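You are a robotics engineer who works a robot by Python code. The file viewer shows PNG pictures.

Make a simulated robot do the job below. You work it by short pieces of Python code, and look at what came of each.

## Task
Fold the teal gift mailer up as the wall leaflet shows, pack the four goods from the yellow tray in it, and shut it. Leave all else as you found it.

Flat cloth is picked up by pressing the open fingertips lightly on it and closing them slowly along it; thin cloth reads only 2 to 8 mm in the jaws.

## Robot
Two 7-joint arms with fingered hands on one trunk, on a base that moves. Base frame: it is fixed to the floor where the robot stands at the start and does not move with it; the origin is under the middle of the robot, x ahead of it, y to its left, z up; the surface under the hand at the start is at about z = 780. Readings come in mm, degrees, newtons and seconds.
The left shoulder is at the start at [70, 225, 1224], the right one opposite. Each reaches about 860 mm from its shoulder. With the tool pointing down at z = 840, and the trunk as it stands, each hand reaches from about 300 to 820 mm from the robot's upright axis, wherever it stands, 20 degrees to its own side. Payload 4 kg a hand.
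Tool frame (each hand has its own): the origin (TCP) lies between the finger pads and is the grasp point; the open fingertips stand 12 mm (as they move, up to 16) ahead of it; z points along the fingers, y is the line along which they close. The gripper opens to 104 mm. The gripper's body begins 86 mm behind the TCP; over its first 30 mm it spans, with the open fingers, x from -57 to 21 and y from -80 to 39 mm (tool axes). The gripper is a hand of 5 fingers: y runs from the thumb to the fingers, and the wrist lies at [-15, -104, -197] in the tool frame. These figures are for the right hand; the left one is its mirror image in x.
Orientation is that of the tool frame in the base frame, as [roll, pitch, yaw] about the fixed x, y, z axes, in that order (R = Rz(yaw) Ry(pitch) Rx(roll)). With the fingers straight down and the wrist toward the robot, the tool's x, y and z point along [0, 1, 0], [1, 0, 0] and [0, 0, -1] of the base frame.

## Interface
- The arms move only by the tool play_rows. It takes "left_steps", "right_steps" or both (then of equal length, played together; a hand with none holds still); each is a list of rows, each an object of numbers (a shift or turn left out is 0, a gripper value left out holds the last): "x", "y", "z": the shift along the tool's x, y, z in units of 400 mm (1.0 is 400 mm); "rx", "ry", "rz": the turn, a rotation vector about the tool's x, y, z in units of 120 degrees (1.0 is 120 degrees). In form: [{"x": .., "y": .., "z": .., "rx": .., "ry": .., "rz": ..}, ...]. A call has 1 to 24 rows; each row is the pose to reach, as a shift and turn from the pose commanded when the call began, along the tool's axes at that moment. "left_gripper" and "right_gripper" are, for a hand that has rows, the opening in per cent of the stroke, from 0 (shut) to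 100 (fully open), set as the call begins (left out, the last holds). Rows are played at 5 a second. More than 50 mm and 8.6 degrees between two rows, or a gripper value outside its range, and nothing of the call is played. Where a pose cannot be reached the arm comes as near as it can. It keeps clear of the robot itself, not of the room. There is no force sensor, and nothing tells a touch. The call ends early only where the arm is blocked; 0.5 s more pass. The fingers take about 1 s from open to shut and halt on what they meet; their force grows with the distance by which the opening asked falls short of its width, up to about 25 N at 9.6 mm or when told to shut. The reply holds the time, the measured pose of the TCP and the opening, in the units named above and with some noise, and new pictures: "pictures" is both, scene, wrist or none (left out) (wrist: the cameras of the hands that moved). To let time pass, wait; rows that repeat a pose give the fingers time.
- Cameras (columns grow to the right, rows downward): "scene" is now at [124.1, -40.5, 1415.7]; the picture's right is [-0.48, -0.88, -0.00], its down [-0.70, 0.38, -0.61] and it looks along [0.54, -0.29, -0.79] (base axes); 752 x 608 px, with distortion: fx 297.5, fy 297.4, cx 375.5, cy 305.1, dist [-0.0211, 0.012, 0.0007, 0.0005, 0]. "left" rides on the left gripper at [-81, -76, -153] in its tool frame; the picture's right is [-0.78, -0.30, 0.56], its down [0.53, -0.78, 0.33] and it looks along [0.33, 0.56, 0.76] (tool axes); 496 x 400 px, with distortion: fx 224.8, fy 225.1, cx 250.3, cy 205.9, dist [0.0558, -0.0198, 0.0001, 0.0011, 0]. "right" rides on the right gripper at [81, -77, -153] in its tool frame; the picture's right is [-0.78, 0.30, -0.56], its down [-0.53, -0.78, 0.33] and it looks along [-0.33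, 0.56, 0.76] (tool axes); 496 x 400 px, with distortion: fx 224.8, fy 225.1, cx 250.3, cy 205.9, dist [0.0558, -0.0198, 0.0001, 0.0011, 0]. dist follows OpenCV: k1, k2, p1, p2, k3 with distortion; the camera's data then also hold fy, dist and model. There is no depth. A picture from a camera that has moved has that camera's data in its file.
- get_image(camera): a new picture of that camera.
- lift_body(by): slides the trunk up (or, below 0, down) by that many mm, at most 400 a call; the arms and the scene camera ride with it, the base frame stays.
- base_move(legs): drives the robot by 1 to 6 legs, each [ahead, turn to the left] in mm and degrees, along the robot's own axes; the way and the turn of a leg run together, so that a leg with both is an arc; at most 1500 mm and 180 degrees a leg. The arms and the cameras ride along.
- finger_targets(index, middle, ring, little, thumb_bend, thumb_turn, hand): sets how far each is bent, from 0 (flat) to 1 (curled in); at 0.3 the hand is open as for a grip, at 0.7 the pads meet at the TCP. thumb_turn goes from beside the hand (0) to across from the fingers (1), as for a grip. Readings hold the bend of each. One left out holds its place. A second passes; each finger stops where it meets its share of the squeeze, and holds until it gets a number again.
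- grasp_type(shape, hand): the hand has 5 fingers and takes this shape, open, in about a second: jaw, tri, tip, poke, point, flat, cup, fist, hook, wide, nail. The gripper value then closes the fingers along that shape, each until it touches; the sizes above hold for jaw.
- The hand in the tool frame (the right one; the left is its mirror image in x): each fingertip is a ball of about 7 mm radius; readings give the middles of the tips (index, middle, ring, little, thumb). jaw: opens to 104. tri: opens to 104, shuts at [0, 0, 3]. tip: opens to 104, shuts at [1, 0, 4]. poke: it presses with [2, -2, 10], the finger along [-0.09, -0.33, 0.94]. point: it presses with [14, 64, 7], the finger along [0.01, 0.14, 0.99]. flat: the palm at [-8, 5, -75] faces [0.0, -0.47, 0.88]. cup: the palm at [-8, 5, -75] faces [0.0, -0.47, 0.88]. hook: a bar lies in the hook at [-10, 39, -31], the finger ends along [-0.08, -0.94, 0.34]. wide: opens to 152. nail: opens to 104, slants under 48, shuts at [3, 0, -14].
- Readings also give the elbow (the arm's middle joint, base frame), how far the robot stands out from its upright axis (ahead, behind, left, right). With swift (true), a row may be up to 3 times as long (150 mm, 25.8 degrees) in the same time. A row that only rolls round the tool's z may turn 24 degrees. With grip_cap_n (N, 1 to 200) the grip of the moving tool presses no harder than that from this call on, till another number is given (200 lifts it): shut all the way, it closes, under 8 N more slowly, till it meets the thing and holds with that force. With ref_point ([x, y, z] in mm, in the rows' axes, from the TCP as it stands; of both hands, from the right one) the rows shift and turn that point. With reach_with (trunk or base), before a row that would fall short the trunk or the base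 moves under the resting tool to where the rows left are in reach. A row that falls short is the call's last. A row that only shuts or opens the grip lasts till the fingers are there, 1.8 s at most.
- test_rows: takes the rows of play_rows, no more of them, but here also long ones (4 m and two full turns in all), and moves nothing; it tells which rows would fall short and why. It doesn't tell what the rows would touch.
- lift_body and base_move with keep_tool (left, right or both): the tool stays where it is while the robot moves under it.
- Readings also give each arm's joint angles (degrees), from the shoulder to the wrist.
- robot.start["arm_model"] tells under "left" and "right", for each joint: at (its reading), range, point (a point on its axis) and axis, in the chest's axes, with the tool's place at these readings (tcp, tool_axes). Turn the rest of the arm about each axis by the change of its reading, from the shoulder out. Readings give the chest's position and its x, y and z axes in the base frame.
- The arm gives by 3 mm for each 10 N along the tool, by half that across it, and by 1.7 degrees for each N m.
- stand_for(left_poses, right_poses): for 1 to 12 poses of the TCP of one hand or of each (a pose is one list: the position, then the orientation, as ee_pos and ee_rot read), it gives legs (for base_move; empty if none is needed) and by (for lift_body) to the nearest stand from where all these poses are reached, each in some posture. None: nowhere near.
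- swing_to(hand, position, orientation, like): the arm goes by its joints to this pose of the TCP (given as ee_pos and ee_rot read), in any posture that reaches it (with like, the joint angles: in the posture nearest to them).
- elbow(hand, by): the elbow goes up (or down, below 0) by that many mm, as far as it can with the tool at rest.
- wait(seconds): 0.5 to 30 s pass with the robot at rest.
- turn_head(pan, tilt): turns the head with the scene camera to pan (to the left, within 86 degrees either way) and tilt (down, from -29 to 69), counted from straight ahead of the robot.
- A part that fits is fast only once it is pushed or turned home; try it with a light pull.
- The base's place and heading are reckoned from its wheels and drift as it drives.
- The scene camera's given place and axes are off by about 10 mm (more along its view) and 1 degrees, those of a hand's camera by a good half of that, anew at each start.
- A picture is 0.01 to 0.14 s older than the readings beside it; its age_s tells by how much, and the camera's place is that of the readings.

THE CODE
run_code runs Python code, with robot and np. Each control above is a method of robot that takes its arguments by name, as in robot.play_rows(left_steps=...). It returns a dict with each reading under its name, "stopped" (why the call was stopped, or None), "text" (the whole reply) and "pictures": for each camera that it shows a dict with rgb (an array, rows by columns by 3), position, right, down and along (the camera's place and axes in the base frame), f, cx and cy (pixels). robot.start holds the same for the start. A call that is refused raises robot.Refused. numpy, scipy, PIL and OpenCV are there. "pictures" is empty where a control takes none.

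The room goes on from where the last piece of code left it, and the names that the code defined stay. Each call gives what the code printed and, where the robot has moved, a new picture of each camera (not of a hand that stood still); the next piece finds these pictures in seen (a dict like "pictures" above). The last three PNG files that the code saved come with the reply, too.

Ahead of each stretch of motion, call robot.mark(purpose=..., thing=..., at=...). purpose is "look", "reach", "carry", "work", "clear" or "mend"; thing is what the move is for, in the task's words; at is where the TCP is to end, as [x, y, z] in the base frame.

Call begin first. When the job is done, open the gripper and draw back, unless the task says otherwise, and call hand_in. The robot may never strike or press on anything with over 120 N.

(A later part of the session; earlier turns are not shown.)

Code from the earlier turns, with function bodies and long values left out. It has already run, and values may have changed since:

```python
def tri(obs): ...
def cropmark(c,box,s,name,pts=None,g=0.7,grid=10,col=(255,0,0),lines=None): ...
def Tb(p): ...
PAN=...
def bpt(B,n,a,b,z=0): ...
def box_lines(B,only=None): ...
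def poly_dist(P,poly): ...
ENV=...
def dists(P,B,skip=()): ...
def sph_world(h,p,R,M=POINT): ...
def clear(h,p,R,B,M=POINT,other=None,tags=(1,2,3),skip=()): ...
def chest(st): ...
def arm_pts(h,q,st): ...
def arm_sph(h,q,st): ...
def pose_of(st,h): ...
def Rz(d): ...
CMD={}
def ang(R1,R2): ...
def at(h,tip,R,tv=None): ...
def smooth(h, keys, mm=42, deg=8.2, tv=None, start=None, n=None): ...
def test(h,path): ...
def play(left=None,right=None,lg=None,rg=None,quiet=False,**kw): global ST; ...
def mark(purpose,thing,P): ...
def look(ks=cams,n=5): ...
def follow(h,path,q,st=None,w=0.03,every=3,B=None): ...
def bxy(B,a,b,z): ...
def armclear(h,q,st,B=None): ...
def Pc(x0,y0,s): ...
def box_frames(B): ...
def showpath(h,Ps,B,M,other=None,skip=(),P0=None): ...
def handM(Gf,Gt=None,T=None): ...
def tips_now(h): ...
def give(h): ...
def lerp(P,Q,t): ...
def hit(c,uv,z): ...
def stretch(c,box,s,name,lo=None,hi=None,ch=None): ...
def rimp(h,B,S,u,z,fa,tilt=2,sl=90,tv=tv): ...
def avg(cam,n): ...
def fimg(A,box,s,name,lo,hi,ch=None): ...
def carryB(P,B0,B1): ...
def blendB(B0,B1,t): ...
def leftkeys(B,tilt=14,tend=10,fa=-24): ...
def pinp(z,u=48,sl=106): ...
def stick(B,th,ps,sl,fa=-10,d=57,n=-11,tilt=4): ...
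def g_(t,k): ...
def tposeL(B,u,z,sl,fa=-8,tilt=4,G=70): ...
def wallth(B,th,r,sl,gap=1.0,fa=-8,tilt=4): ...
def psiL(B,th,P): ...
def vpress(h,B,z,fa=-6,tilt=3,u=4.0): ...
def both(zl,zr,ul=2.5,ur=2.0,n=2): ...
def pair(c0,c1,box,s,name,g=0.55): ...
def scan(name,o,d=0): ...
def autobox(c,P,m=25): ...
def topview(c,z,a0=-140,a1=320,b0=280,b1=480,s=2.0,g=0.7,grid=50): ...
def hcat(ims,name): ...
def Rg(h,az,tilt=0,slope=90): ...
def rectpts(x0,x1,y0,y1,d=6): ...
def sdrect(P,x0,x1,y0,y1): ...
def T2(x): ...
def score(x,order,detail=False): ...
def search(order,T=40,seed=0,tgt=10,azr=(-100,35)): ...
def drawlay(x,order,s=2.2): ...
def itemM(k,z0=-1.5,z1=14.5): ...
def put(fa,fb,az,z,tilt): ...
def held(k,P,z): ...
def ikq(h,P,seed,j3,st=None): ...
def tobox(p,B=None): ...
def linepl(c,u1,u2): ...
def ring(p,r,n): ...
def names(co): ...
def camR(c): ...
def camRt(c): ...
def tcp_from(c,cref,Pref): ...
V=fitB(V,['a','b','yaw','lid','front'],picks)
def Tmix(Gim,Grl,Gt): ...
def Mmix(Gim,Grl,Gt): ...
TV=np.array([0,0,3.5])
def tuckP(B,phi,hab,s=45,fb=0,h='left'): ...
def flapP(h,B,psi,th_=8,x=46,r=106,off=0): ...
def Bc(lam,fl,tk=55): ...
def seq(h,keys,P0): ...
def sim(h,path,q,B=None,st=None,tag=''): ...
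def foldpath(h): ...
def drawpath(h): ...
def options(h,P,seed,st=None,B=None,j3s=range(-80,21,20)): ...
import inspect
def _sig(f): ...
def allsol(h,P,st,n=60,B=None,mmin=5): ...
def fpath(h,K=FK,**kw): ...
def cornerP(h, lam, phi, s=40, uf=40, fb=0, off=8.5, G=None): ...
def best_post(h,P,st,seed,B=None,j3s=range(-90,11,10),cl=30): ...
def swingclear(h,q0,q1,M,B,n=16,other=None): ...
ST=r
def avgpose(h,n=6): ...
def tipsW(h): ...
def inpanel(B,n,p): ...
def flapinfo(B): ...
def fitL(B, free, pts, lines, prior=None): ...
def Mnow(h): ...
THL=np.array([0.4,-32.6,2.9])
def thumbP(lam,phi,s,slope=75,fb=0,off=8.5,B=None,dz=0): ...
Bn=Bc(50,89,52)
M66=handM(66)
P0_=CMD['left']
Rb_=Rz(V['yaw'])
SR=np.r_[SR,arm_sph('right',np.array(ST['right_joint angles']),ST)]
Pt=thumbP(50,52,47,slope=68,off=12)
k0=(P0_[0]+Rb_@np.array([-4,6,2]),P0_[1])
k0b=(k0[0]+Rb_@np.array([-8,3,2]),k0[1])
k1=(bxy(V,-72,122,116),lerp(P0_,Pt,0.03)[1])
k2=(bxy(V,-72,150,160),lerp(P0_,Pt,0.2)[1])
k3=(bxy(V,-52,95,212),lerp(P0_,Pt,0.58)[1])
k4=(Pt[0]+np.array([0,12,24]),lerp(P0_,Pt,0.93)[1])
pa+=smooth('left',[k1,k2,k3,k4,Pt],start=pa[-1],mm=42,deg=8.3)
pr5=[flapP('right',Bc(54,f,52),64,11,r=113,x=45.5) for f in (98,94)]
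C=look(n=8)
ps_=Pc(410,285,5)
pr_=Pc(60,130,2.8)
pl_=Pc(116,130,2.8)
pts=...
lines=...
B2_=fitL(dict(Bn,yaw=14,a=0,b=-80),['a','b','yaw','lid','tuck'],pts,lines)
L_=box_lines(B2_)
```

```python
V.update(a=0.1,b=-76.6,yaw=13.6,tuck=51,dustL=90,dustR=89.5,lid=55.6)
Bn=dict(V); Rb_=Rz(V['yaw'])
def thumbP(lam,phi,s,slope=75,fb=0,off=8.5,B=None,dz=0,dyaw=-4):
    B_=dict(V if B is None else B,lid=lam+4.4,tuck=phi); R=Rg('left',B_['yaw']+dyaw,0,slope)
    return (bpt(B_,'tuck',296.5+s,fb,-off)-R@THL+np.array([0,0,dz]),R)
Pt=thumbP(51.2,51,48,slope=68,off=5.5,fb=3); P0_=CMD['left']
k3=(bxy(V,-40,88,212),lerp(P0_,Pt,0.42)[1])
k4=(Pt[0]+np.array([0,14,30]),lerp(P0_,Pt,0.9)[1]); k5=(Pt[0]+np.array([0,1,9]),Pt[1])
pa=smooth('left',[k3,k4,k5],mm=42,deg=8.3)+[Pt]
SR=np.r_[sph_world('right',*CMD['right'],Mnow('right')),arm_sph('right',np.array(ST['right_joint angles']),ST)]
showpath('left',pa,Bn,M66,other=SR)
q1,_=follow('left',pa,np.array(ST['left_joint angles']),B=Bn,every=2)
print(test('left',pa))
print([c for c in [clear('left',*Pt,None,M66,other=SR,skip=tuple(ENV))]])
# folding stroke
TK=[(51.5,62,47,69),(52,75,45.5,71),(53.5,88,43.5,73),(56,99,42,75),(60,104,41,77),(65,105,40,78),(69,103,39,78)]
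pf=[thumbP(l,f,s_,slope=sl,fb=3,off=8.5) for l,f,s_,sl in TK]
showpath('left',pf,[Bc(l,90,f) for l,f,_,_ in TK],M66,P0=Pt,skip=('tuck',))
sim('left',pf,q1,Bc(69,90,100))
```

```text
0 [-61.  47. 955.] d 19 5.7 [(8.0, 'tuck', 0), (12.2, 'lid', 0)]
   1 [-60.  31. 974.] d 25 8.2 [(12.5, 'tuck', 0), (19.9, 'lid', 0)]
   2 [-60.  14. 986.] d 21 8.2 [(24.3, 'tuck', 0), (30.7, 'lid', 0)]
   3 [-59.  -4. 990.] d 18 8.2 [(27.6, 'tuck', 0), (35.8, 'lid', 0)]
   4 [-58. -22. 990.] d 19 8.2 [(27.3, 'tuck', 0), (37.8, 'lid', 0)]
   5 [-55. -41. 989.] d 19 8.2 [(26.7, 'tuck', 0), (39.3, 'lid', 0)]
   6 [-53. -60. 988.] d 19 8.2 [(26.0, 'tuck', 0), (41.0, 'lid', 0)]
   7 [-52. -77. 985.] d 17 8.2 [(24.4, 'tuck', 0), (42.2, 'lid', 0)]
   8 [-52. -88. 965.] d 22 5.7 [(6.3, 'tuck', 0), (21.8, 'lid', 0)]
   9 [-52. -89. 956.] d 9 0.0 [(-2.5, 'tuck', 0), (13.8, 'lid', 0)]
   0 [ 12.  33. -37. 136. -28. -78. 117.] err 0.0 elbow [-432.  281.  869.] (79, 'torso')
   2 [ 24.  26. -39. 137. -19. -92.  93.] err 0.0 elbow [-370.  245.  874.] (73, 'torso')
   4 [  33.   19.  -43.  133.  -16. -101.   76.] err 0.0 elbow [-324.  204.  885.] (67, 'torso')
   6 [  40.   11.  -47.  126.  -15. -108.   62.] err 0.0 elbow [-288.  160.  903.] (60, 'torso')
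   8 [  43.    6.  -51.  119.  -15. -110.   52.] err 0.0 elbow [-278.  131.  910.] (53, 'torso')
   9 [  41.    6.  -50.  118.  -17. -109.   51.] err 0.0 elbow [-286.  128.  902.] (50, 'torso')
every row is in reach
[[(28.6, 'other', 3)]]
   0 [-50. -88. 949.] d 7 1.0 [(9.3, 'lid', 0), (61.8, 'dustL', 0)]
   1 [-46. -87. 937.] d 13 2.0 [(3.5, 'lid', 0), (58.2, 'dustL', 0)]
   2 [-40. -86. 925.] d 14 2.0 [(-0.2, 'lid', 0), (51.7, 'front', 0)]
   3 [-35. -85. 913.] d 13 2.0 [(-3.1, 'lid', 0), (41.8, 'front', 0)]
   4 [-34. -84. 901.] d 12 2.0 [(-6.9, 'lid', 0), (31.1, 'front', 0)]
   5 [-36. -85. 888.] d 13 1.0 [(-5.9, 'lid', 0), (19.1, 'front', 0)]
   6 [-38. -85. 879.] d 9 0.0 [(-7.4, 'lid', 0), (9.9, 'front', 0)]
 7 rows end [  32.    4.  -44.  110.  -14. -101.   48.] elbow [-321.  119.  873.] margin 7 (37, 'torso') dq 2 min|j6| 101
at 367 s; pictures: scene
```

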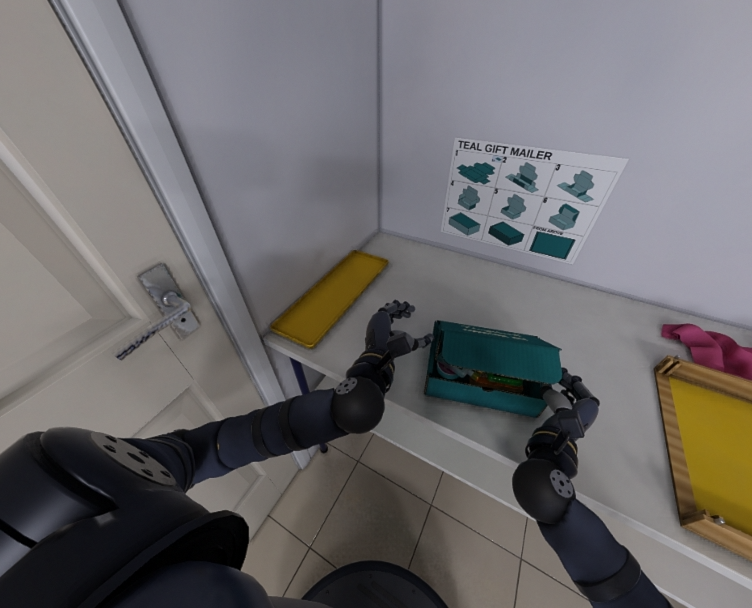

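```python
FBT=8; DY=-6
Pt=thumbP(51.2,51,48,slope=66,off=5.5,fb=FBT,dyaw=DY)
k2=(P0_[0]+np.array([0,-3,24]),lerp(P0_,Pt,0.12)[1])
k3=(bxy(V,-38,88,216),lerp(P0_,Pt,0.44)[1])
k4=(Pt[0]+np.array([0,14,30]),lerp(P0_,Pt,0.9)[1]); k5=(Pt[0]+np.array([0,1,9]),Pt[1])
pa=smooth('left',[k2,k3,k4,k5],mm=42,deg=8.3)+[Pt]
showpath('left',pa,Bn,M66,other=SR)
print('other',[clear('left',*p,None,M66,other=SR,skip=tuple(ENV))[0][0] for p in pa])
q1=sim('left',pa,ST['left_joint angles'],Bn)
TK=[(51.5,62,47,66),(52,75,45.5,66),(53.5,88,43.5,66),(56,99,42,66),(60,104,41,65),(65,105,40,64),(69,103,39,62)]
pf=[thumbP(l,f,s_,slope=sl,fb=FBT,off=8.5,dyaw=DY) for l,f,s_,sl in TK]
showpath('left',pf,[Bc(l,90,f) for l,f,_,_ in TK],M66,P0=Pt,skip=('tuck',))
sim('left',pf,q1,Bc(69,90,100)); print(test('left',pa+pf))
SL_=np.r_[sph_world('left',*Pt,M66),arm_sph('left',q1,ST)]
M14=handM(14)
for az,sl,tl,fb in ((90,65,15,-20),(70,65,15,-30),(60,55,15,-35),(75,45,15,-40),(75,35,25,-45)):
    P_=at('right',bxy(V,94,fb,56),Rg('right',V['yaw']+az,tl,sl),TV); b=best_post('right',P_,ST,[44,15,-53,72,53,-40,-32],Bn,j3s=range(-90,-9,10),cl=15)
    print(az,sl,tl,'rot %.0f'%ang(P_[1],CMD['right'][1]),clear('right',*P_,Bn,M14,other=SL_,tags=(0,1,2,3)),None if b is None else (round(b[0]),b[1].round(),b[2]))
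```

```text
0 [-61.  57. 958.] d 18 5.8 [(16.6, 'lid', 0), (17.8, 'tuck', 0)]
   1 [-60.  47. 975.] d 20 8.2 [(19.8, 'tuck', 0), (20.3, 'lid', 0)]
   2 [-59.  24. 989.] d 27 8.2 [(25.3, 'tuck', 0), (29.7, 'lid', 0)]
   3 [-58.  -0. 994.] d 25 8.2 [(30.5, 'tuck', 0), (36.3, 'lid', 0)]
   4 [-56. -19. 994.] d 19 8.2 [(29.9, 'tuck', 0), (38.3, 'lid', 0)]
   5 [-55. -38. 993.] d 19 8.2 [(29.0, 'tuck', 0), (40.0, 'lid', 0)]
   6 [-54. -56. 990.] d 18 8.2 [(27.4, 'tuck', 0), (41.6, 'lid', 0)]
   7 [-53. -73. 986.] d 17 8.2 [(24.3, 'tuck', 0), (43.0, 'lid', 0)]
   8 [-53. -84. 966.] d 22 5.8 [(6.3, 'tuck', 0), (23.3, 'lid', 0)]
   9 [-53. -85. 957.] d 9 0.0 [(-2.5, 'tuck', 0), (15.0, 'lid', 0)]
other [176.5, 168.7, 149.8, 128.7, 108.7, 90.1, 73.4, 58.0, 33.1, 24.1]
 10 rows end [  41.    9.  -52.  120.  -16. -107.   53.] elbow [-285.  145.  904.] margin 6 (56, 'torso') dq 12 min|j6| 78
   0 [-52. -85. 950.] d 7 0.0 [(10.8, 'lid', 0), (60.6, 'dustL', 0)]
   1 [-48. -84. 940.] d 11 0.0 [(6.2, 'lid', 0), (56.7, 'dustL', 0)]
   2 [-43. -82. 929.] d 12 0.0 [(4.0, 'lid', 0), (51.6, 'front', 0)]
   3 [-38. -81. 918.] d 12 0.0 [(2.9, 'lid', 0), (41.7, 'front', 0)]
   4 [-38. -81. 907.] d 11 1.0 [(2.0, 'lid', 0), (31.0, 'front', 0)]
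   5 [-40. -82. 895.] d 12 1.0 [(0.3, 'lid', 0), (18.9, 'front', 0)]
   6 [-43. -82. 887.] d 9 2.0 [(-0.3, 'lid', 0), (9.8, 'front', 0)]
 7 rows end [ 27.   9. -51. 116. -28. -91.  54.] elbow [-348.  150.  858.] margin 9 (41, 'torso') dq 3 min|j6| 91
every row is in reach
90 65 15 rot 151 [(-5.9, 'back', 1), (-5.9, 'lid', 1), (18.7, 'dustR', 2)] None
70 65 15 rot 138 [(-12.8, 'lid', 2), (-9.0, 'back', 1), (-2.5, 'tuck', 3)] (39, array([ 64.,  16., -70.,  53., 118., -41., -81.]), (42, 'dustR'))
60 55 15 rot 126 [(-17.7, 'dustR', 2), (-17.7, 'lid', 2), (-8.6, 'back', 0)] (42, array([ 54.,  19., -60.,  62., 113., -30., -78.]), (38, 'dustR'))
75 45 15 rot 128 [(-13.7, 'dustR', 2), (-12.5, 'lid', 2), (-8.5, 'back', 1)] (30, array([  57.,    8.,  -50.,   32.,  134.,  -60., -110.]), (71, 'torso'))
75 35 25 rot 120 [(-17.2, 'lid', 2), (-15.1, 'dustR', 2), (-14.2, 'rimR', 2)] (30, array([  45.,    7.,  -30.,   40.,  127.,  -58., -118.]), (30, 'table'))
at 367 s; pictures: scene
```

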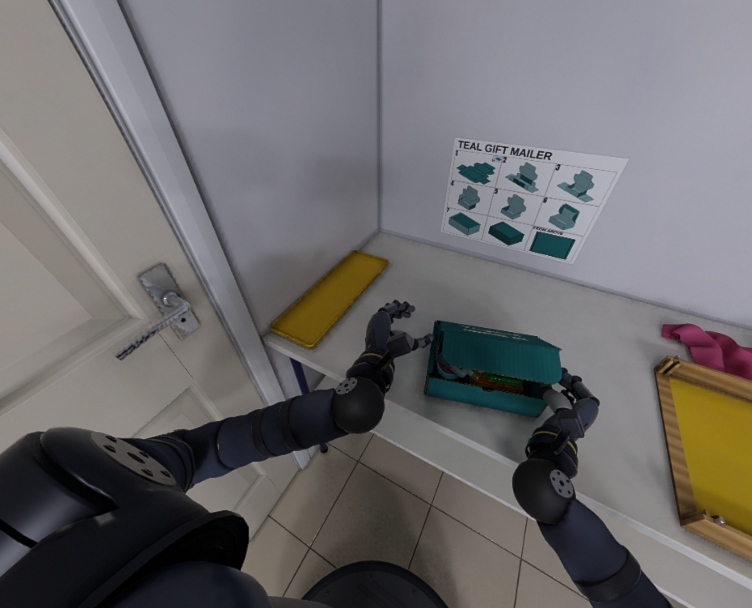

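```python
SLs=np.r_[sph_world('left',*Pt,M66),sph_world('left',*pf[3],M66),sph_world('left',*pf[-1],M66)]
Rbk,tbk=box_frames(Bn)['back']; nb=-Rbk[:,2]; print('back outer normal',(nb@Rb_).round(2))
def stop_pose(R,fb,z,M,gap=0):
    P=at('right',bxy(V,100,fb,z),R,TV)
    for _ in range(6):
        S=sph_world('right',*P,M); D=dists(S[:,:3],Bn); d=D['back']-S[:,3]
        P=(P[0]-Rb_[:,0]*(d.min()-gap),R)
    S=sph_world('right',*P,M); D=dists(S[:,:3],Bn); d=D['back']-S[:,3]; i=d.argmin()
    oth=min((D[n]-S[:,3]).min() for n in ('lid','dustR','tuck','outR','rimR','table'))
    return P,S[i],oth
res=[]
Mr=handM(14)
for az in (20,35,50,65,80):
    for sl in (60,70,80,90):
        for tl in (-25,-12,0,12):
            R=Rg('right',V['yaw']+az,tl,sl)
            for fb in (-45,-70):
                P_,s_,oth=stop_pose(R,fb,56,Mr)
                if oth<3.5: continue
                o=clear('right',*P_,None,Mr,other=SLs,skip=tuple(ENV),tags=(0,1,2,3))[0][0]
                if o<15: continue
                c_,Rc_=chest(ST); wr=P_[0]+R@np.array([-15,-104,-197]); dist=np.linalg.norm(wr-arm_pts('right',np.array(ST['right_joint angles']),ST)[0])
                res.append((round(ang(R,CMD['right'][1])),az,sl,tl,fb,round(oth,1),o,round(dist),tobox(s_[:3]).round().tolist(),int(s_[4])))
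res.sort()
for r_ in res[:40]: print(r_)
print(np.linalg.norm(np.diff(arm_pts('right',np.array(ST['right_joint angles']),ST),axis=0),axis=1))
```

```text
back outer normal [ 1.   -0.   -0.08]
(152, 80, 80, -25, -70, np.float64(3.9), 109.9, 751, [87.0, -63.0, 59.0], 0)
(152, 80, 80, -25, -45, np.float64(3.9), 102.7, 748, [87.0, -38.0, 59.0], 0)
(157, 80, 90, -25, -70, np.float64(5.1), 109.6, 749, [87.0, -63.0, 58.0], 0)
(157, 80, 90, -25, -45, np.float64(5.1), 103.3, 747, [87.0, -38.0, 58.0], 0)
[330.67 310.67]
at 367 s; pictures: none, as the robot has not moved
```

```python
lidpoly=np.array([[164,-102.5],[296.5,-102.5],[296.5,102.5],[164,102.5]],float)
def stop_pose(R,fb,z,M,gap=0):
    P=at('right',bxy(V,125,fb,z),R,TV); Rl,tl_=box_frames(Bn)['lid']
    for _ in range(10):
        S=sph_world('right',*P,M); D=dists(S[:,:3],Bn); d=np.minimum(D['back'],D['lid'])-S[:,3]
        P=(P[0]-Rb_[:,0]*(d.min()-gap),R)
    S=sph_world('right',*P,M); D=dists(S[:,:3],Bn); d=np.minimum(D['back'],D['lid'])-S[:,3]; i=d.argmin()
    oth=min([(D[n]-S[:,3]).min() for n in ('tuck','table')]+[(poly_dist((S[:,:3]-tl_)@Rl,lidpoly)-S[:,3]).min()])
    return P,S[i],oth
res=[]; sh=arm_pts('right',np.array(ST['right_joint angles']),ST)[0]
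for az in (0,15,30,45,60,75):
    for sl in (60,70,80,90,100):
        for tl in (-36,-24,-12,0,12):
            R=Rg('right',V['yaw']+az,tl,sl)
            for fb in (-45,-75):
                P_,s_,oth=stop_pose(R,fb,58,Mr)
                wr=P_[0]+R@np.array([-15,-104,-197]); dist=np.linalg.norm(wr-sh); sb=tobox(s_[:3])
                if oth<5 or dist>680 or sb[2]>84: continue
                o=clear('right',*P_,None,Mr,other=SLs,skip=tuple(ENV),tags=(0,1,2,3))[0][0]
                if o<10: continue
                res.append((round(dist),round(ang(R,CMD['right'][1])),az,sl,tl,fb,float(round(oth,1)),o,sb.round().tolist(),int(s_[4]),tobox(P_[0]).round().tolist()))
res.sort()
for r_ in res[:40]: print(r_)
```

```text
(578, 96, 0, 90, -12, -75, 5.4, 21.3, [88.0, -80.0, 82.0], 1, [106.0, -76.0, 61.0])
(583, 90, 0, 90, -24, -45, 5.0, 28.6, [89.0, -55.0, 80.0], 1, [107.0, -46.0, 61.0])
(584, 90, 0, 90, -24, -75, 5.0, 46.6, [89.0, -85.0, 80.0], 1, [107.0, -76.0, 61.0])
(586, 138, 45, 90, 12, -75, 5.3, 11.2, [88.0, -84.0, 82.0], 1, [104.0, -74.0, 61.0])
(595, 107, 15, 90, -12, -75, 6.1, 26.2, [88.0, -85.0, 82.0], 1, [105.0, -76.0, 61.0])
(598, 128, 45, 80, 0, -45, 5.2, 23.1, [90.0, -61.0, 79.0], 1, [105.0, -45.0, 61.0])
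(600, 128, 45, 80, 0, -75, 5.2, 53.0, [90.0, -91.0, 79.0], 1, [105.0, -75.0, 61.0])
(600, 148, 60, 90, 12, -45, 6.0, 19.4, [88.0, -58.0, 82.0], 1, [101.0, -45.0, 61.0])
(601, 148, 60, 90, 12, -75, 6.0, 48.9, [88.0, -88.0, 82.0], 1, [101.0, -75.0, 61.0])
(605, 101, 0, 100, -12, -75, 7.6, 45.5, [89.0, -79.0, 78.0], 0, [102.0, -76.0, 61.0])
(606, 94, 0, 100, -24, -45, 7.2, 52.5, [90.0, -52.0, 77.0], 0, [103.0, -46.0, 61.0])
(606, 101, 0, 100, -12, -45, 7.6, 36.6, [89.0, -49.0, 78.0], 0, [102.0, -46.0, 61.0])
(606, 109, 0, 100, 0, -75, 7.8, 31.4, [89.0, -75.0, 79.0], 0, [102.0, -75.0, 61.0])
(607, 94, 0, 100, -24, -75, 7.2, 70.1, [90.0, -82.0, 77.0], 0, [103.0, -76.0, 61.0])
(608, 102, 15, 90, -24, -45, 6.4, 39.0, [89.0, -59.0, 80.0], 1, [105.0, -46.0, 61.0])
(609, 109, 0, 100, 0, -45, 7.8, 34.9, [89.0, -45.0, 79.0], 0, [102.0, -45.0, 61.0])
(610, 88, 0, 100, -36, -45, 6.5, 75.7, [89.0, -59.0, 81.0], 1, [104.0, -47.0, 61.0])
(610, 102, 15, 90, -24, -75, 6.4, 62.2, [89.0, -89.0, 80.0], 1, [105.0, -76.0, 61.0])
(611, 117, 0, 100, 12, -75, 7.6, 21.5, [89.0, -71.0, 78.0], 0, [102.0, -74.0, 61.0])
(611, 119, 15, 100, 0, -75, 7.9, 14.3, [89.0, -78.0, 79.0], 0, [102.0, -75.0, 61.0])
(612, 134, 45, 90, 0, -75, 6.8, 34.7, [90.0, -86.0, 76.0], 0, [101.0, -75.0, 62.0])
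(613, 88, 0, 100, -36, -75, 6.5, 96.2, [89.0, -89.0, 81.0], 1, [104.0, -77.0, 61.0])
(613, 119, 15, 100, 0, -45, 7.9, 12.6, [89.0, -48.0, 79.0], 0, [102.0, -45.0, 61.0])
(613, 155, 60, 100, 12, -75, 7.2, 25.3, [89.0, -84.0, 78.0], 0, [98.0, -74.0, 61.0])
(615, 118, 30, 90, -12, -45, 7.1, 18.4, [88.0, -59.0, 82.0], 1, [102.0, -46.0, 61.0])
(616, 91, 15, 70, -36, -75, 8.3, 99.3, [90.0, -109.0, 81.0], 1, [119.0, -77.0, 61.0])
(616, 117, 0, 100, 12, -45, 7.6, 11.8, [89.0, -41.0, 78.0], 0, [102.0, -44.0, 61.0])
(616, 118, 30, 90, -12, -75, 7.1, 43.1, [88.0, -89.0, 82.0], 1, [102.0, -76.0, 61.0])
(618, 94, 15, 80, -36, -75, 6.3, 97.0, [88.0, -103.0, 83.0], 1, [110.0, -77.0, 61.0])
(619, 158, 75, 90, 12, -45, 6.9, 55.3, [88.0, -61.0, 82.0], 1, [97.0, -45.0, 61.0])
(620, 129, 30, 100, 0, -75, 8.2, 12.8, [89.0, -81.0, 79.0], 0, [100.0, -75.0, 61.0])
(620, 158, 75, 90, 12, -75, 6.9, 75.6, [88.0, -91.0, 82.0], 1, [97.0, -75.0, 61.0])
(621, 90, 15, 60, -36, -75, 13.1, 105.4, [89.0, -120.0, 80.0], 2, [129.0, -77.0, 60.0])
(621, 112, 15, 100, -12, -75, 8.4, 44.4, [89.0, -82.0, 78.0], 0, [101.0, -76.0, 61.0])
(621, 112, 15, 100, -12, -45, 8.4, 28.5, [89.0, -52.0, 78.0], 0, [101.0, -46.0, 61.0])
(621, 151, 75, 80, 12, -75, 6.1, 80.7, [90.0, -95.0, 78.0], 1, [100.0, -75.0, 61.0])
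(622, 106, 30, 70, -24, -75, 7.8, 97.0, [89.0, -105.0, 81.0], 1, [111.0, -77.0, 61.0])
(623, 110, 30, 80, -24, -45, 5.9, 58.0, [89.0, -69.0, 82.0], 1, [105.0, -47.0, 61.0])
(624, 103, 30, 60, -24, -75, 11.0, 109.1, [88.0, -117.0, 82.0], 1, [119.0, -77.0, 61.0])
(624, 139, 60, 80, 0, -45, 6.7, 58.4, [90.0, -64.0, 79.0], 1, [100.0, -46.0, 61.0])
at 367 s; pictures: none, as the robot has not moved
```

```python
mark('reach','teal gift mailer: lid tuck',Pt)
play(left=pa)
print(armclear('left',np.array(ST['left_joint angles']),ST,Bn),give('left'),ST['chest axes'][2])
C=look(n=8); Bn=dict(V,tuck=57)
L_=box_lines(Bn)
cropmark(C['scene'],(410,285,630,455),5,'s.png',grid=0,g=0.55,lines=L_)
cropmark(C['right'],(0,100,400,400),2.6,'r.png',grid=0,g=0.5,lines=L_)
cropmark(C['left'],(96,100,496,400),2.6,'l.png',grid=0,g=0.5,lines=L_)
```

```text
stopped: None t 369.9 chest z 1144.0
  left tcp [-55.1 -83.9 956.6] off [-1.8  0.9 -0.6] 0.4 deg w 51.5 idx [-23.1 -86.2 965.7] thumb [-84.8 -87.2 939.9] elbow [-250.  182.  949.] 
     q [50.9, 15.5, -61.8, 121.0, -5.0, -109.2, 65.5] bend [0.5, 0.5, 0.5, 0.5, 0.51, 1.0]
[(77, 'torso'), (113, 'tuck')] 14.041916670147035 [-0.0001, 0.0001, 1.0]
at 370 s; pictures: scene, left, s.png, r.png, l.png
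```

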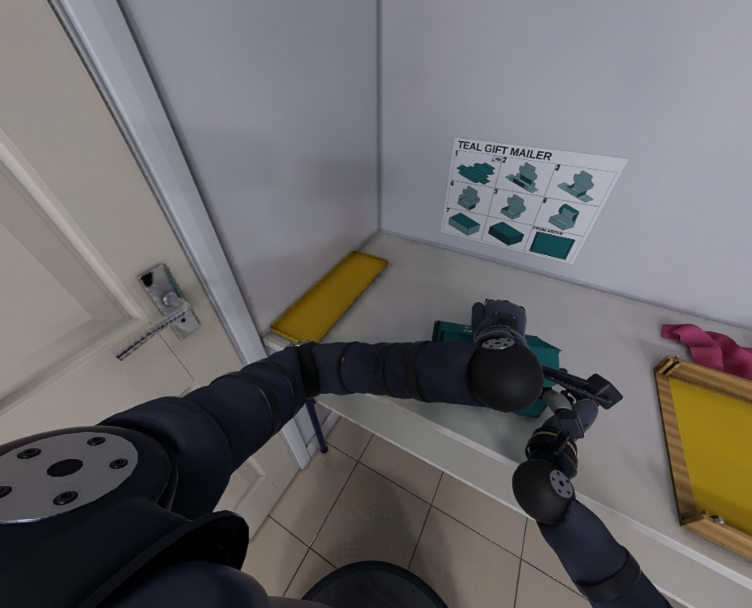

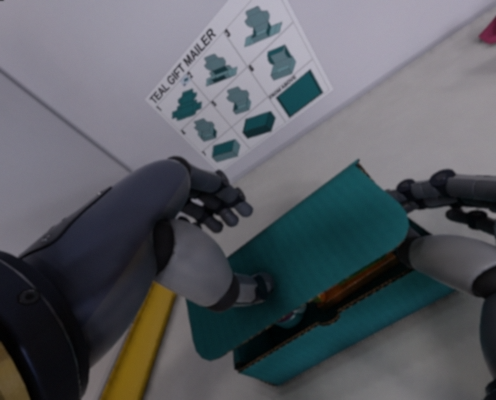

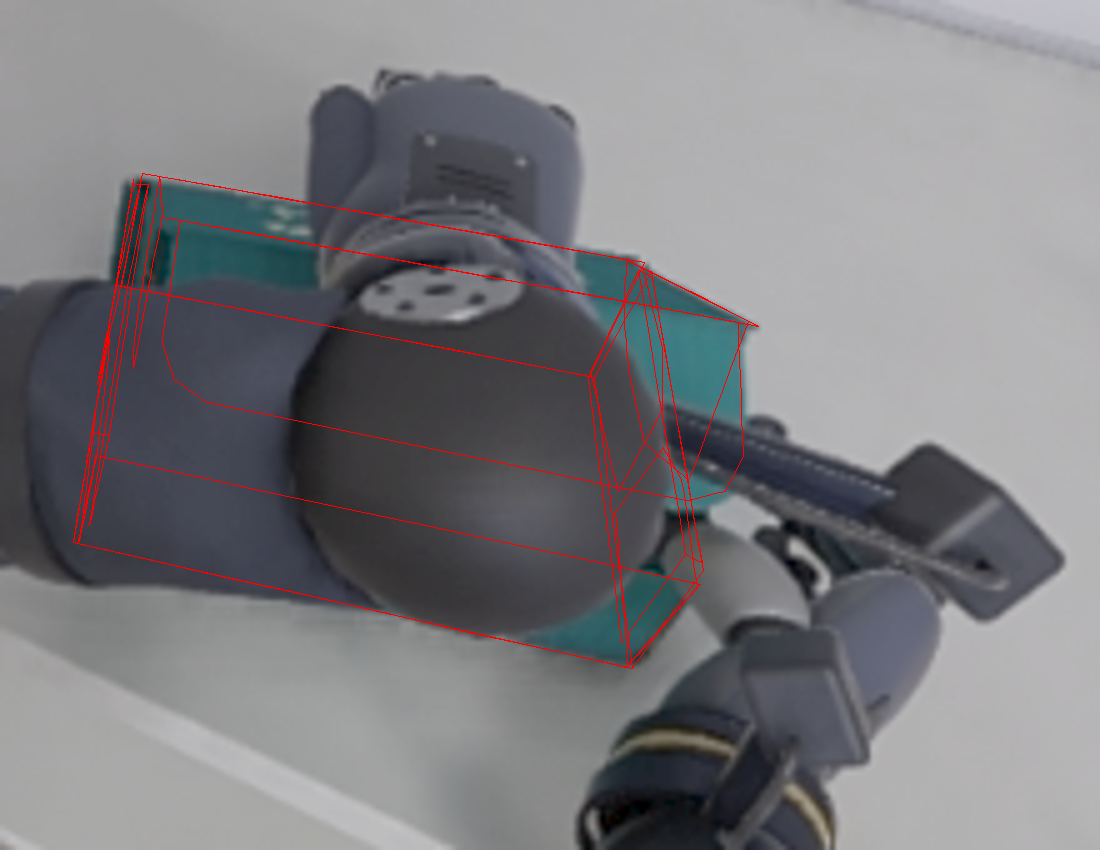

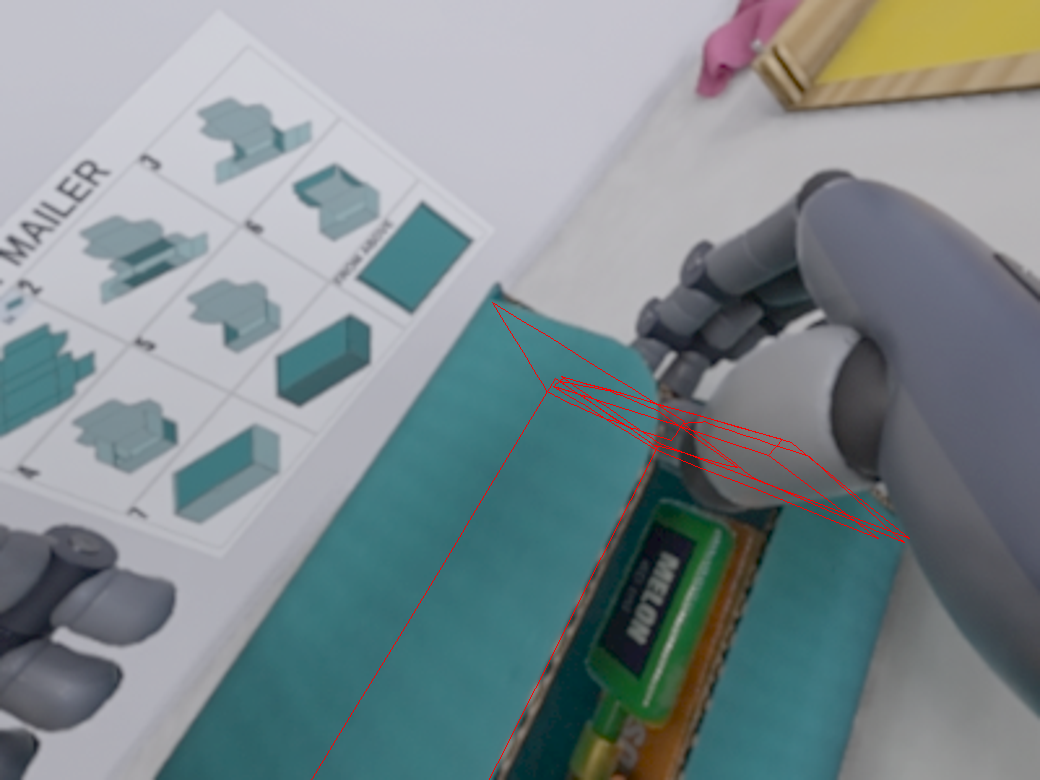

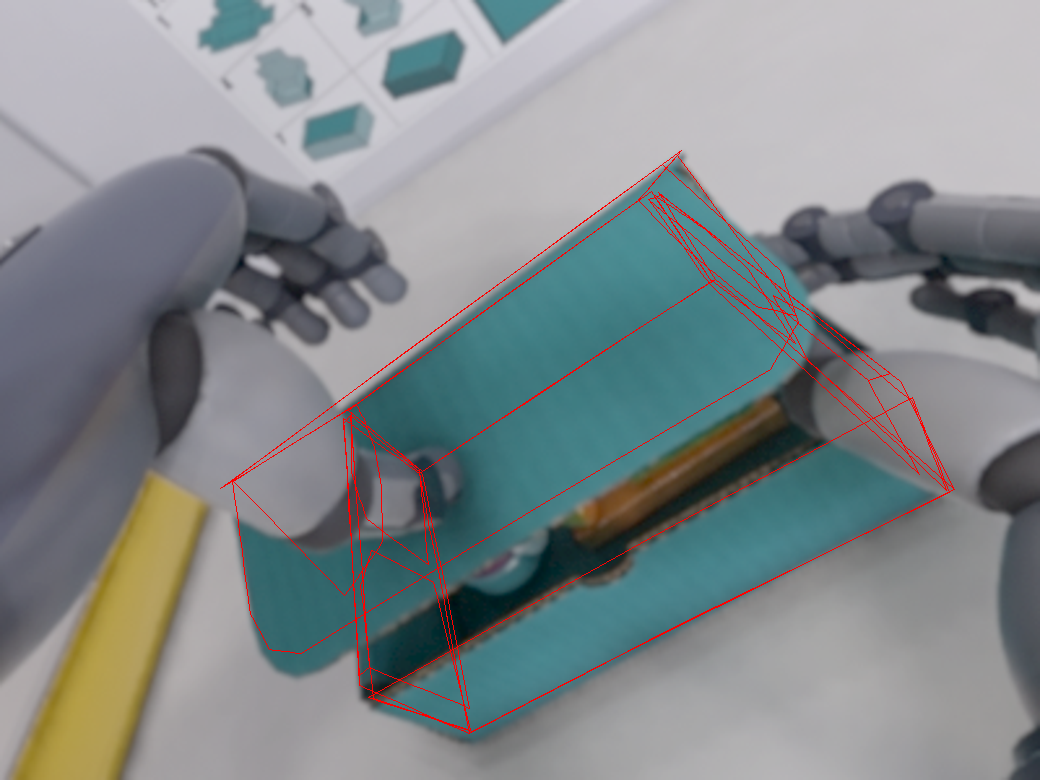

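```python
cropmark(C['left'],(290,145,470,305),6,'l.png',grid=0,g=0.5)
cropmark(C['left'],(175,265,355,395),6,'a.png',grid=0,g=0.5)
cropmark(C['right'],(150,195,360,400),5,'r.png',grid=0,g=0.5)
```

```text
at 370 s; pictures: l.png, a.png, r.png
```

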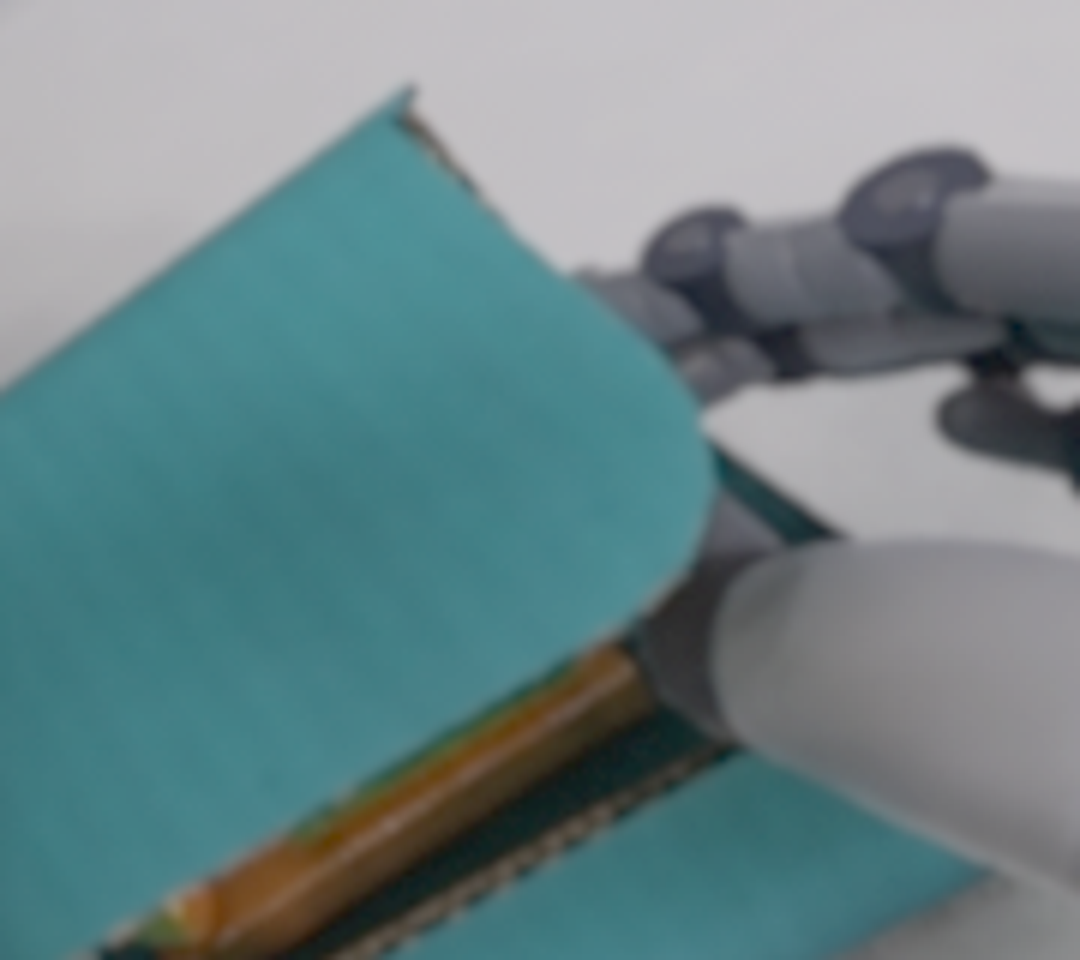

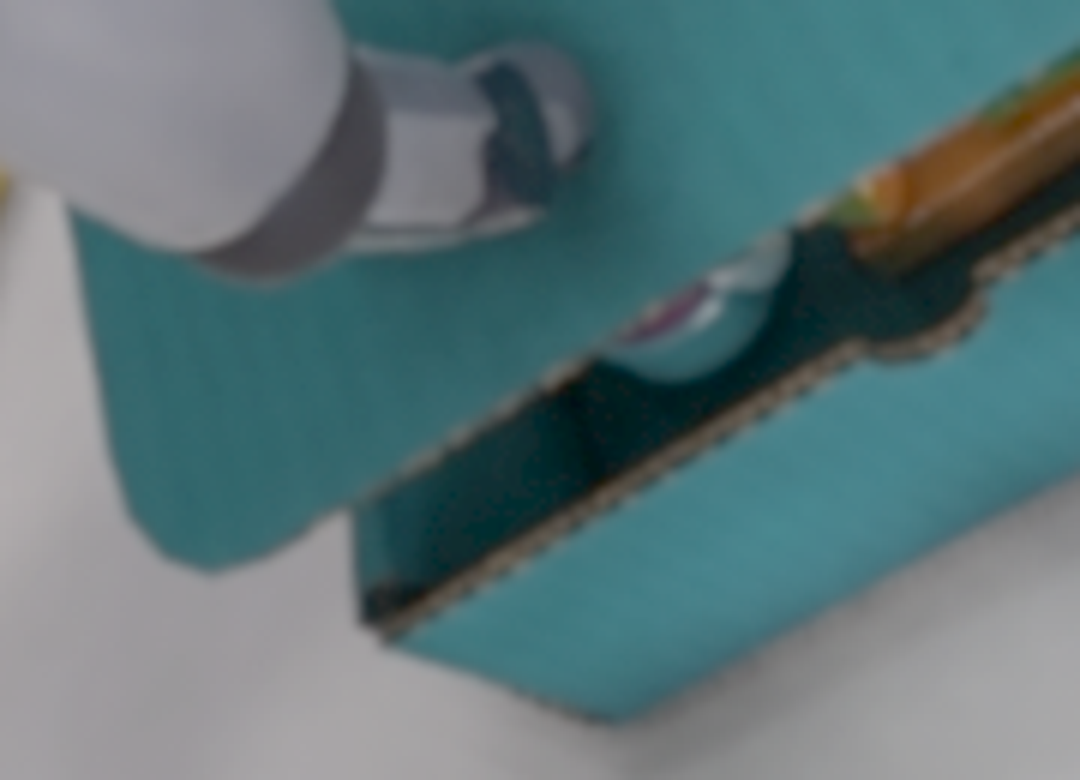

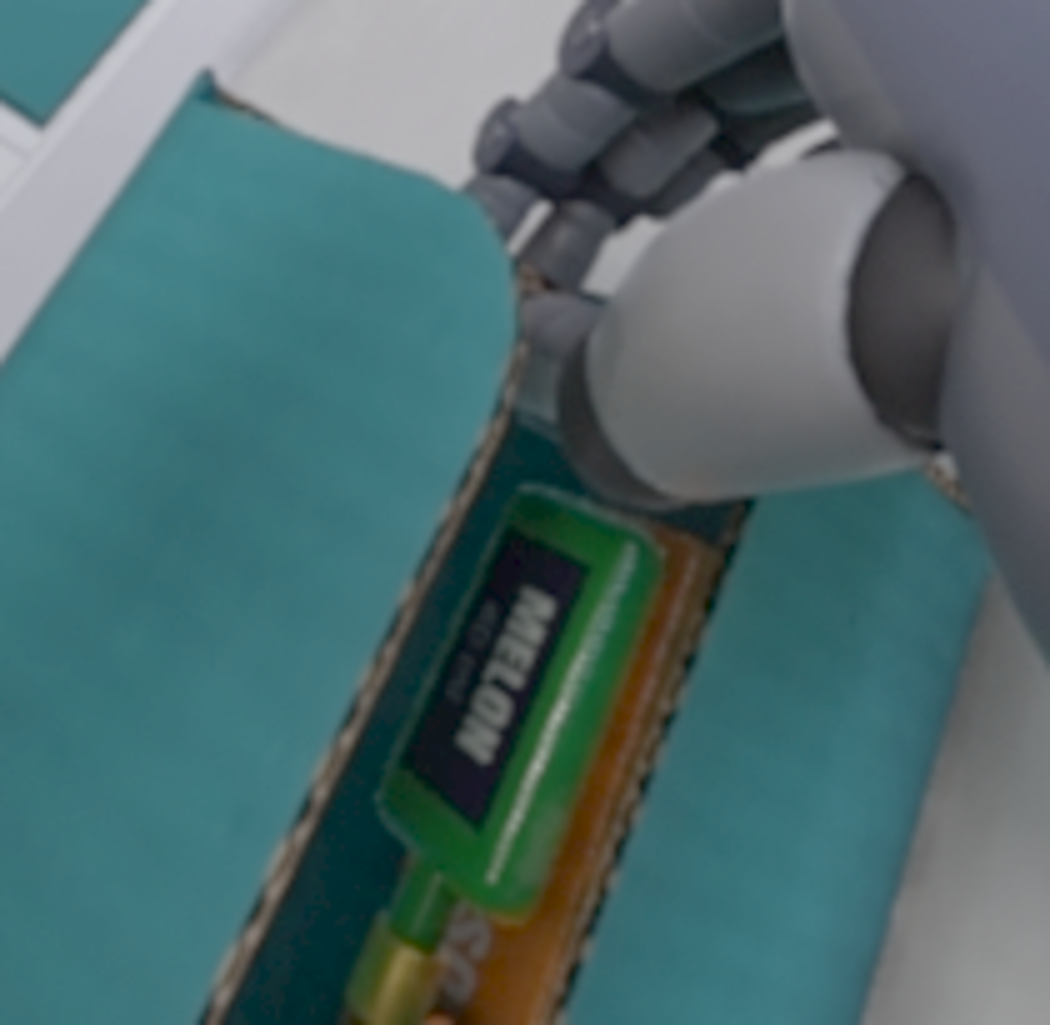

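```python
pl1_=Pc(290,145,6); pl2_=Pc(175,265,6); pr_=Pc(150,195,5); ps_=Pc(410,285,5)
cl_,cr_,cs_=C['left'],C['right'],C['scene']
def obs_fit(TD,free):
    e=296.5+TD
    pts=[(cl_,'lid',(296.5,-102.5),pl1_(413,92)),(cr_,'lid',(296.5,-102.5),pr_(209,74)),(cl_,'front',(-149,111),pl2_(380,632)),(cl_,'front',(-74.5,111),pl2_(605,716)),
         (cs_,'lid',(296.5,-102.5),ps_(752,322)),(cs_,'lid',(296.5,102.5),ps_(161,228)),(cs_,'back',(149.7,110.5),ps_(138,181))]
    lines=[(cl_,'tuck',(e,78),(e,-78),pl2_(460,440)),(cl_,'tuck',(e,78),(e,-78),pl2_(830,205)),(cl_,'tuck',(e,78),(e,-78),pl1_(560,660)),
           (cr_,'tuck',(e,78),(e,-78),pr_(450,525)),(cr_,'tuck',(e,78),(e,-78),pr_(260,915)),
           (cl_,'front',(-149,111),(-149,-111),pl2_(620,490)),(cl_,'front',(-149,111),(-149,-111),pl1_(640,808)),(cr_,'front',(-149,111),(-149,-111),pr_(690,668)),(cr_,'front',(-149,111),(-149,-111),pr_(590,930)),
           (cl_,'front',(-74.5,111),(-74.5,-111),pl2_(1000,510)),(cl_,'front',(-74.5,111),(-74.5,-111),pl1_(900,912)),(cr_,'front',(-74.5,111),(-74.5,-111),pr_(915,850)),
           (cl_,'lid',(296.5,102.5),(296.5,-102.5),pl1_(100,326)),(cr_,'lid',(296.5,102.5),(296.5,-102.5),pr_(50,298))]
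    return fitL(dict(V,tuck=56),free,pts,lines,prior=dict(front=3,back=3))
for TD_ in (67.5,70,72.5):
    print(TD_); Bq=obs_fit(TD_,['a','b','yaw','lid','tuck','front'])
    print('   thumb in tuck',(inpanel(Bq,'tuck',tipsW('left')[4])-[296.5,0,0]).round(1))
# triangulate the free edge itself
def planeline(c,uv0,uv1):
    a=hit(c,uv0,900)-Tb(c['position']) if False else None
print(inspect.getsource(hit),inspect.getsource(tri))
```

```text
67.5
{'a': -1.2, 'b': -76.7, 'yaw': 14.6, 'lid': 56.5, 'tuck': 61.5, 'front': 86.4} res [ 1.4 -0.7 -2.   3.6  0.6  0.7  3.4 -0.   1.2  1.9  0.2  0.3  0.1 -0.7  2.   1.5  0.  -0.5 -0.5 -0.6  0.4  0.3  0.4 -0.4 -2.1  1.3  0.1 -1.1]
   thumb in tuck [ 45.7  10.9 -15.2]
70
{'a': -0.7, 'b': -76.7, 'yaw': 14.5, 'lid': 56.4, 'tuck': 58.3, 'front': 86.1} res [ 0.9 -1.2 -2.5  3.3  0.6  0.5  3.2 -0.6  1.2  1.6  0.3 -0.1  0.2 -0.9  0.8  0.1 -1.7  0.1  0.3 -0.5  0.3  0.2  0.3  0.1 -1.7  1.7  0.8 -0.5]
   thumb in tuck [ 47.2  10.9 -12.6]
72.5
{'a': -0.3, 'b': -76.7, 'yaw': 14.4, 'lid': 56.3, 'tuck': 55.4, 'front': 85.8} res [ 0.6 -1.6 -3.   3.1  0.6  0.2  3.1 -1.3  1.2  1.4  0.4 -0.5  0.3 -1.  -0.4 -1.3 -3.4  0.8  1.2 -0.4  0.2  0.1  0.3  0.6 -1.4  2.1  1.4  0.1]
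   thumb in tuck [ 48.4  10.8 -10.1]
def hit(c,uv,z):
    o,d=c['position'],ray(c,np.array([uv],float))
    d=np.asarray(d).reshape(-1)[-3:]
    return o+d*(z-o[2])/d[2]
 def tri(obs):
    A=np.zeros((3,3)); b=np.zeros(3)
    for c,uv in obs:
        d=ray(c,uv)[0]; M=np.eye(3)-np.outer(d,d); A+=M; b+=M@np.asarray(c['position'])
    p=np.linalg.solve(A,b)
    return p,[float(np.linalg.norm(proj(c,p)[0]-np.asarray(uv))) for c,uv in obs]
at 370 s; pictures: none, as the robot has not moved
```

```python
par,hp,ax,poly=PAN['tuck']
PAN['tuck']=(par,hp,ax,np.array([[296.5,-97],[349,-97],[362,-91],[367.5,-79],[367.5,79],[362,91],[349,97],[296.5,97]],float))
V.update(a=-0.5,b=-76.7,yaw=14.2,lid=56.2,tuck=57,front=86); Bn=dict(V); Rb_=Rz(V['yaw'])
SL_=np.r_[sph_world('left',*pose_of(ST,'left'),M66),arm_sph('left',np.array(ST['left_joint angles']),ST)]
Rs=Rg('right',V['yaw']+2,-27,95); Ps,s_,oth=stop_pose(Rs,-38,57,Mr,gap=1.5)
print(tobox(Ps[0]).round(1),tobox(s_[:3]).round(1),s_[3:],oth,clear('right',*Ps,None,Mr,other=np.r_[SLs,SL_],skip=tuple(ENV),tags=(0,1,2,3)),np.linalg.norm(Ps[0]+Rs@np.array([-15,-104,-197])-sh))
P0_=CMD['right']; print(tobox(P0_[0]).round())
k0=(P0_[0]+Rb_@np.array([-4,-2,1]),P0_[1]); k0b=(P0_[0]+Rb_@np.array([-13,-5,2]),P0_[1])
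k1=(bxy(V,-72,-130,110),P0_[1])
k2=(bxy(V,-45,-180,118),lerp(P0_,Ps,0.15)[1])
k3=(bxy(V,60,-175,112),lerp(P0_,Ps,0.62)[1])
k4=(bxy(V,122,-95,85),lerp(P0_,Ps,0.93)[1]); k5=(Ps[0]+Rb_@np.array([8,-5,3]),Rs)
pa1=[k0,k0b]; rest=smooth('right',[k1,k2,k3,k4,k5],start=k0b,mm=42,deg=8.3)+[Ps]; pa=pa1+rest
Ms=[Mmix(35,66,35),Mmix(55,66,55)]+[M66]*3+[handM(45),handM(25)]+[Mr]*30
showpath('right',pa,Bn,Ms,other=SL_)
print('other',[clear('right',*p,None,M66,other=SL_,skip=tuple(ENV))[0][0] for p in pa])
q1,_=follow('right',pa,np.array(ST['right_joint angles']),B=Bn,every=2)
print(test('right',pa))
```

```text
[107.1 -39.6  60.1] [ 90.7 -49.6  80.1] [9. 1.] 7.838901963705609 [(44.1, 'other', 3)] 601.1184480313078
[ -41. -106.  106.]
   0 [ -17. -193.  885.] d 5 0.0 [(3.8, 'dustR', 0), (14.5, 'tuck', 2)]
   1 [ -25. -198.  886.] d 10 0.0 [(13.4, 'dustR', 0), (16.6, 'tuck', 2)]
   2 [ -38. -222.  889.] d 28 0.6 [(22.7, 'tuck', 1), (23.1, 'dustR', 0)]
   3 [ -17. -254.  894.] d 38 8.2 [(32.7, 'dustR', 0), (36.0, 'outR', 0)]
   4 [   8. -262.  896.] d 26 8.2 [(41.2, 'dustR', 0), (46.6, 'outR', 0)]
   5 [  29. -260.  896.] d 21 8.2 [(54.1, 'dustR', 0), (57.1, 'outR', 0)]
   6 [  50. -255.  895.] d 21 8.2 [(63.7, 'dustR', 0), (64.5, 'outR', 0)]
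   7 [  69. -248.  894.] d 21 8.2 [(66.3, 'outR', 0), (66.3, 'rimR', 0)]
   8 [  87. -240.  892.] d 20 8.2 [(62.8, 'outR', 0), (62.8, 'rimR', 0)]
   9 [ 102. -230.  890.] d 18 8.2 [(57.6, 'outR', 0), (57.6, 'rimR', 0)]
   10 [ 118. -212.  885.] d 25 8.2 [(43.6, 'outR', 0), (43.8, 'rimR', 0)]
   11 [ 132. -183.  877.] d 33 8.2 [(25.7, 'back', 0), (27.1, 'outR', 0)]
   12 [ 140. -150.  867.] d 35 8.2 [(23.6, 'back', 0), (23.9, 'lid', 0)]
   13 [ 135. -115.  853.] d 38 6.4 [(20.1, 'back', 0), (20.1, 'lid', 0)]
   14 [122. -92. 841.] d 29 3.1 [(10.0, 'back', 1), (10.0, 'lid', 1)]
   15 [113. -89. 838.] d 10 0.0 [(1.5, 'back', 1), (1.5, 'lid', 1)]
other [22.6, 22.4, 29.5, 45.4, 61.9, 76.3, 93.2, 111.5, 130.3, 142.3, 133.3, 117.7, 100.4, 77.1, 55.8, 46.0]
   0 [ 16.  21. -50. 112. -47. -67. 153.] err 0.0 elbow [-421. -443.  847.] (56, 'torso')
   2 [  6.  22. -41. 118. -47. -60. 147.] err 0.0 elbow [-470. -447.  836.] (52, 'torso')
   4 [ 14.  33. -33. 116. -18. -48. 127.] err 0.0 elbow [-438. -508.  873.] (82, 'torso')
   6 [ 29.  39. -41. 106.   7. -40. 109.] err 0.0 elbow [-380. -537.  921.] (84, 'rackF')
   8 [ 49.  41. -57.  93.  35. -35.  87.] err 0.0 elbow [-320. -545.  982.] (101, 'rackF')
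   10 [ 65.  35. -71.  77.  66. -34.  56.] err 0.0 elbow [-263. -514. 1032.] (114, 'torso')
   12 [ 72.  18. -73.  53.  83. -43.  28.] err 0.0 elbow [-215. -426. 1049.] (95, 'torso')
   14 [ 72.   8. -74.  44.  83. -48.  21.] err 0.0 elbow [-204. -369. 1047.] (52, 'lid')
   15 [ 71.  10. -74.  48.  81. -48.  24.] err 0.0 elbow [-206. -377. 1042.] (45, 'lid')
every row is in reach
at 370 s; pictures: scene
```

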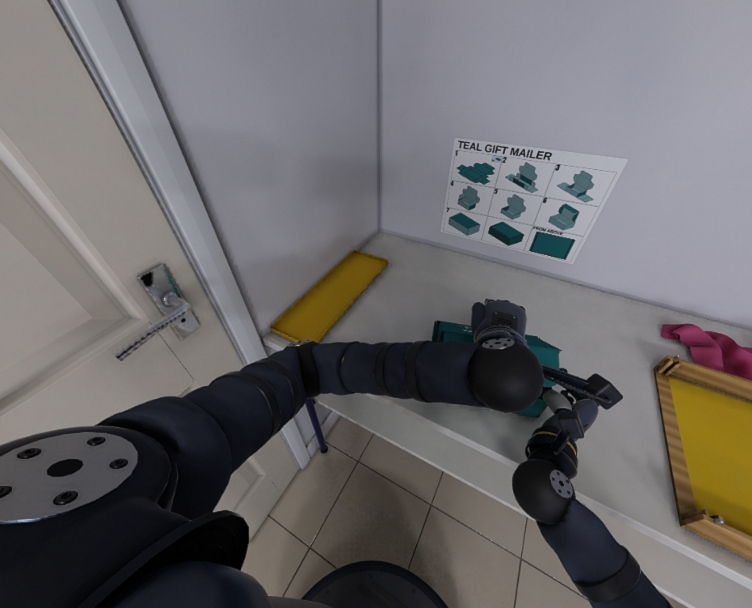

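```python
mark('clear','teal gift mailer: right dust flap',pa[4])
play(right=[CMD['right']]+[pa[1]]+pa[2:5],rg=50)
C=look(n=8)
L_=box_lines(Bn)
cropmark(C['right'],(0,100,400,400),2.6,'r.png',grid=0,g=0.5,lines=L_)
cropmark(C['left'],(96,100,496,400),2.6,'l.png',grid=0,g=0.5,lines=L_)
```

```text
stopped: None t 371.4 chest z 1143.5
  right tcp [   8.6 -260.3  896.5] off [0.4 1.7 0.2] 0.4 deg w 60.0 idx [  34.5 -279.   904. ] thumb [ -19.9 -228.4  892.9] elbow [-400. -556.  928.] 
     q [26.6, 43.8, -51.9, 116.1, -21.4, -53.2, 146.8] bend [0.51, 0.5, 0.39, 0.39, 0.42, 1.0]
at 372 s; pictures: scene, right, r.png, l.png
```

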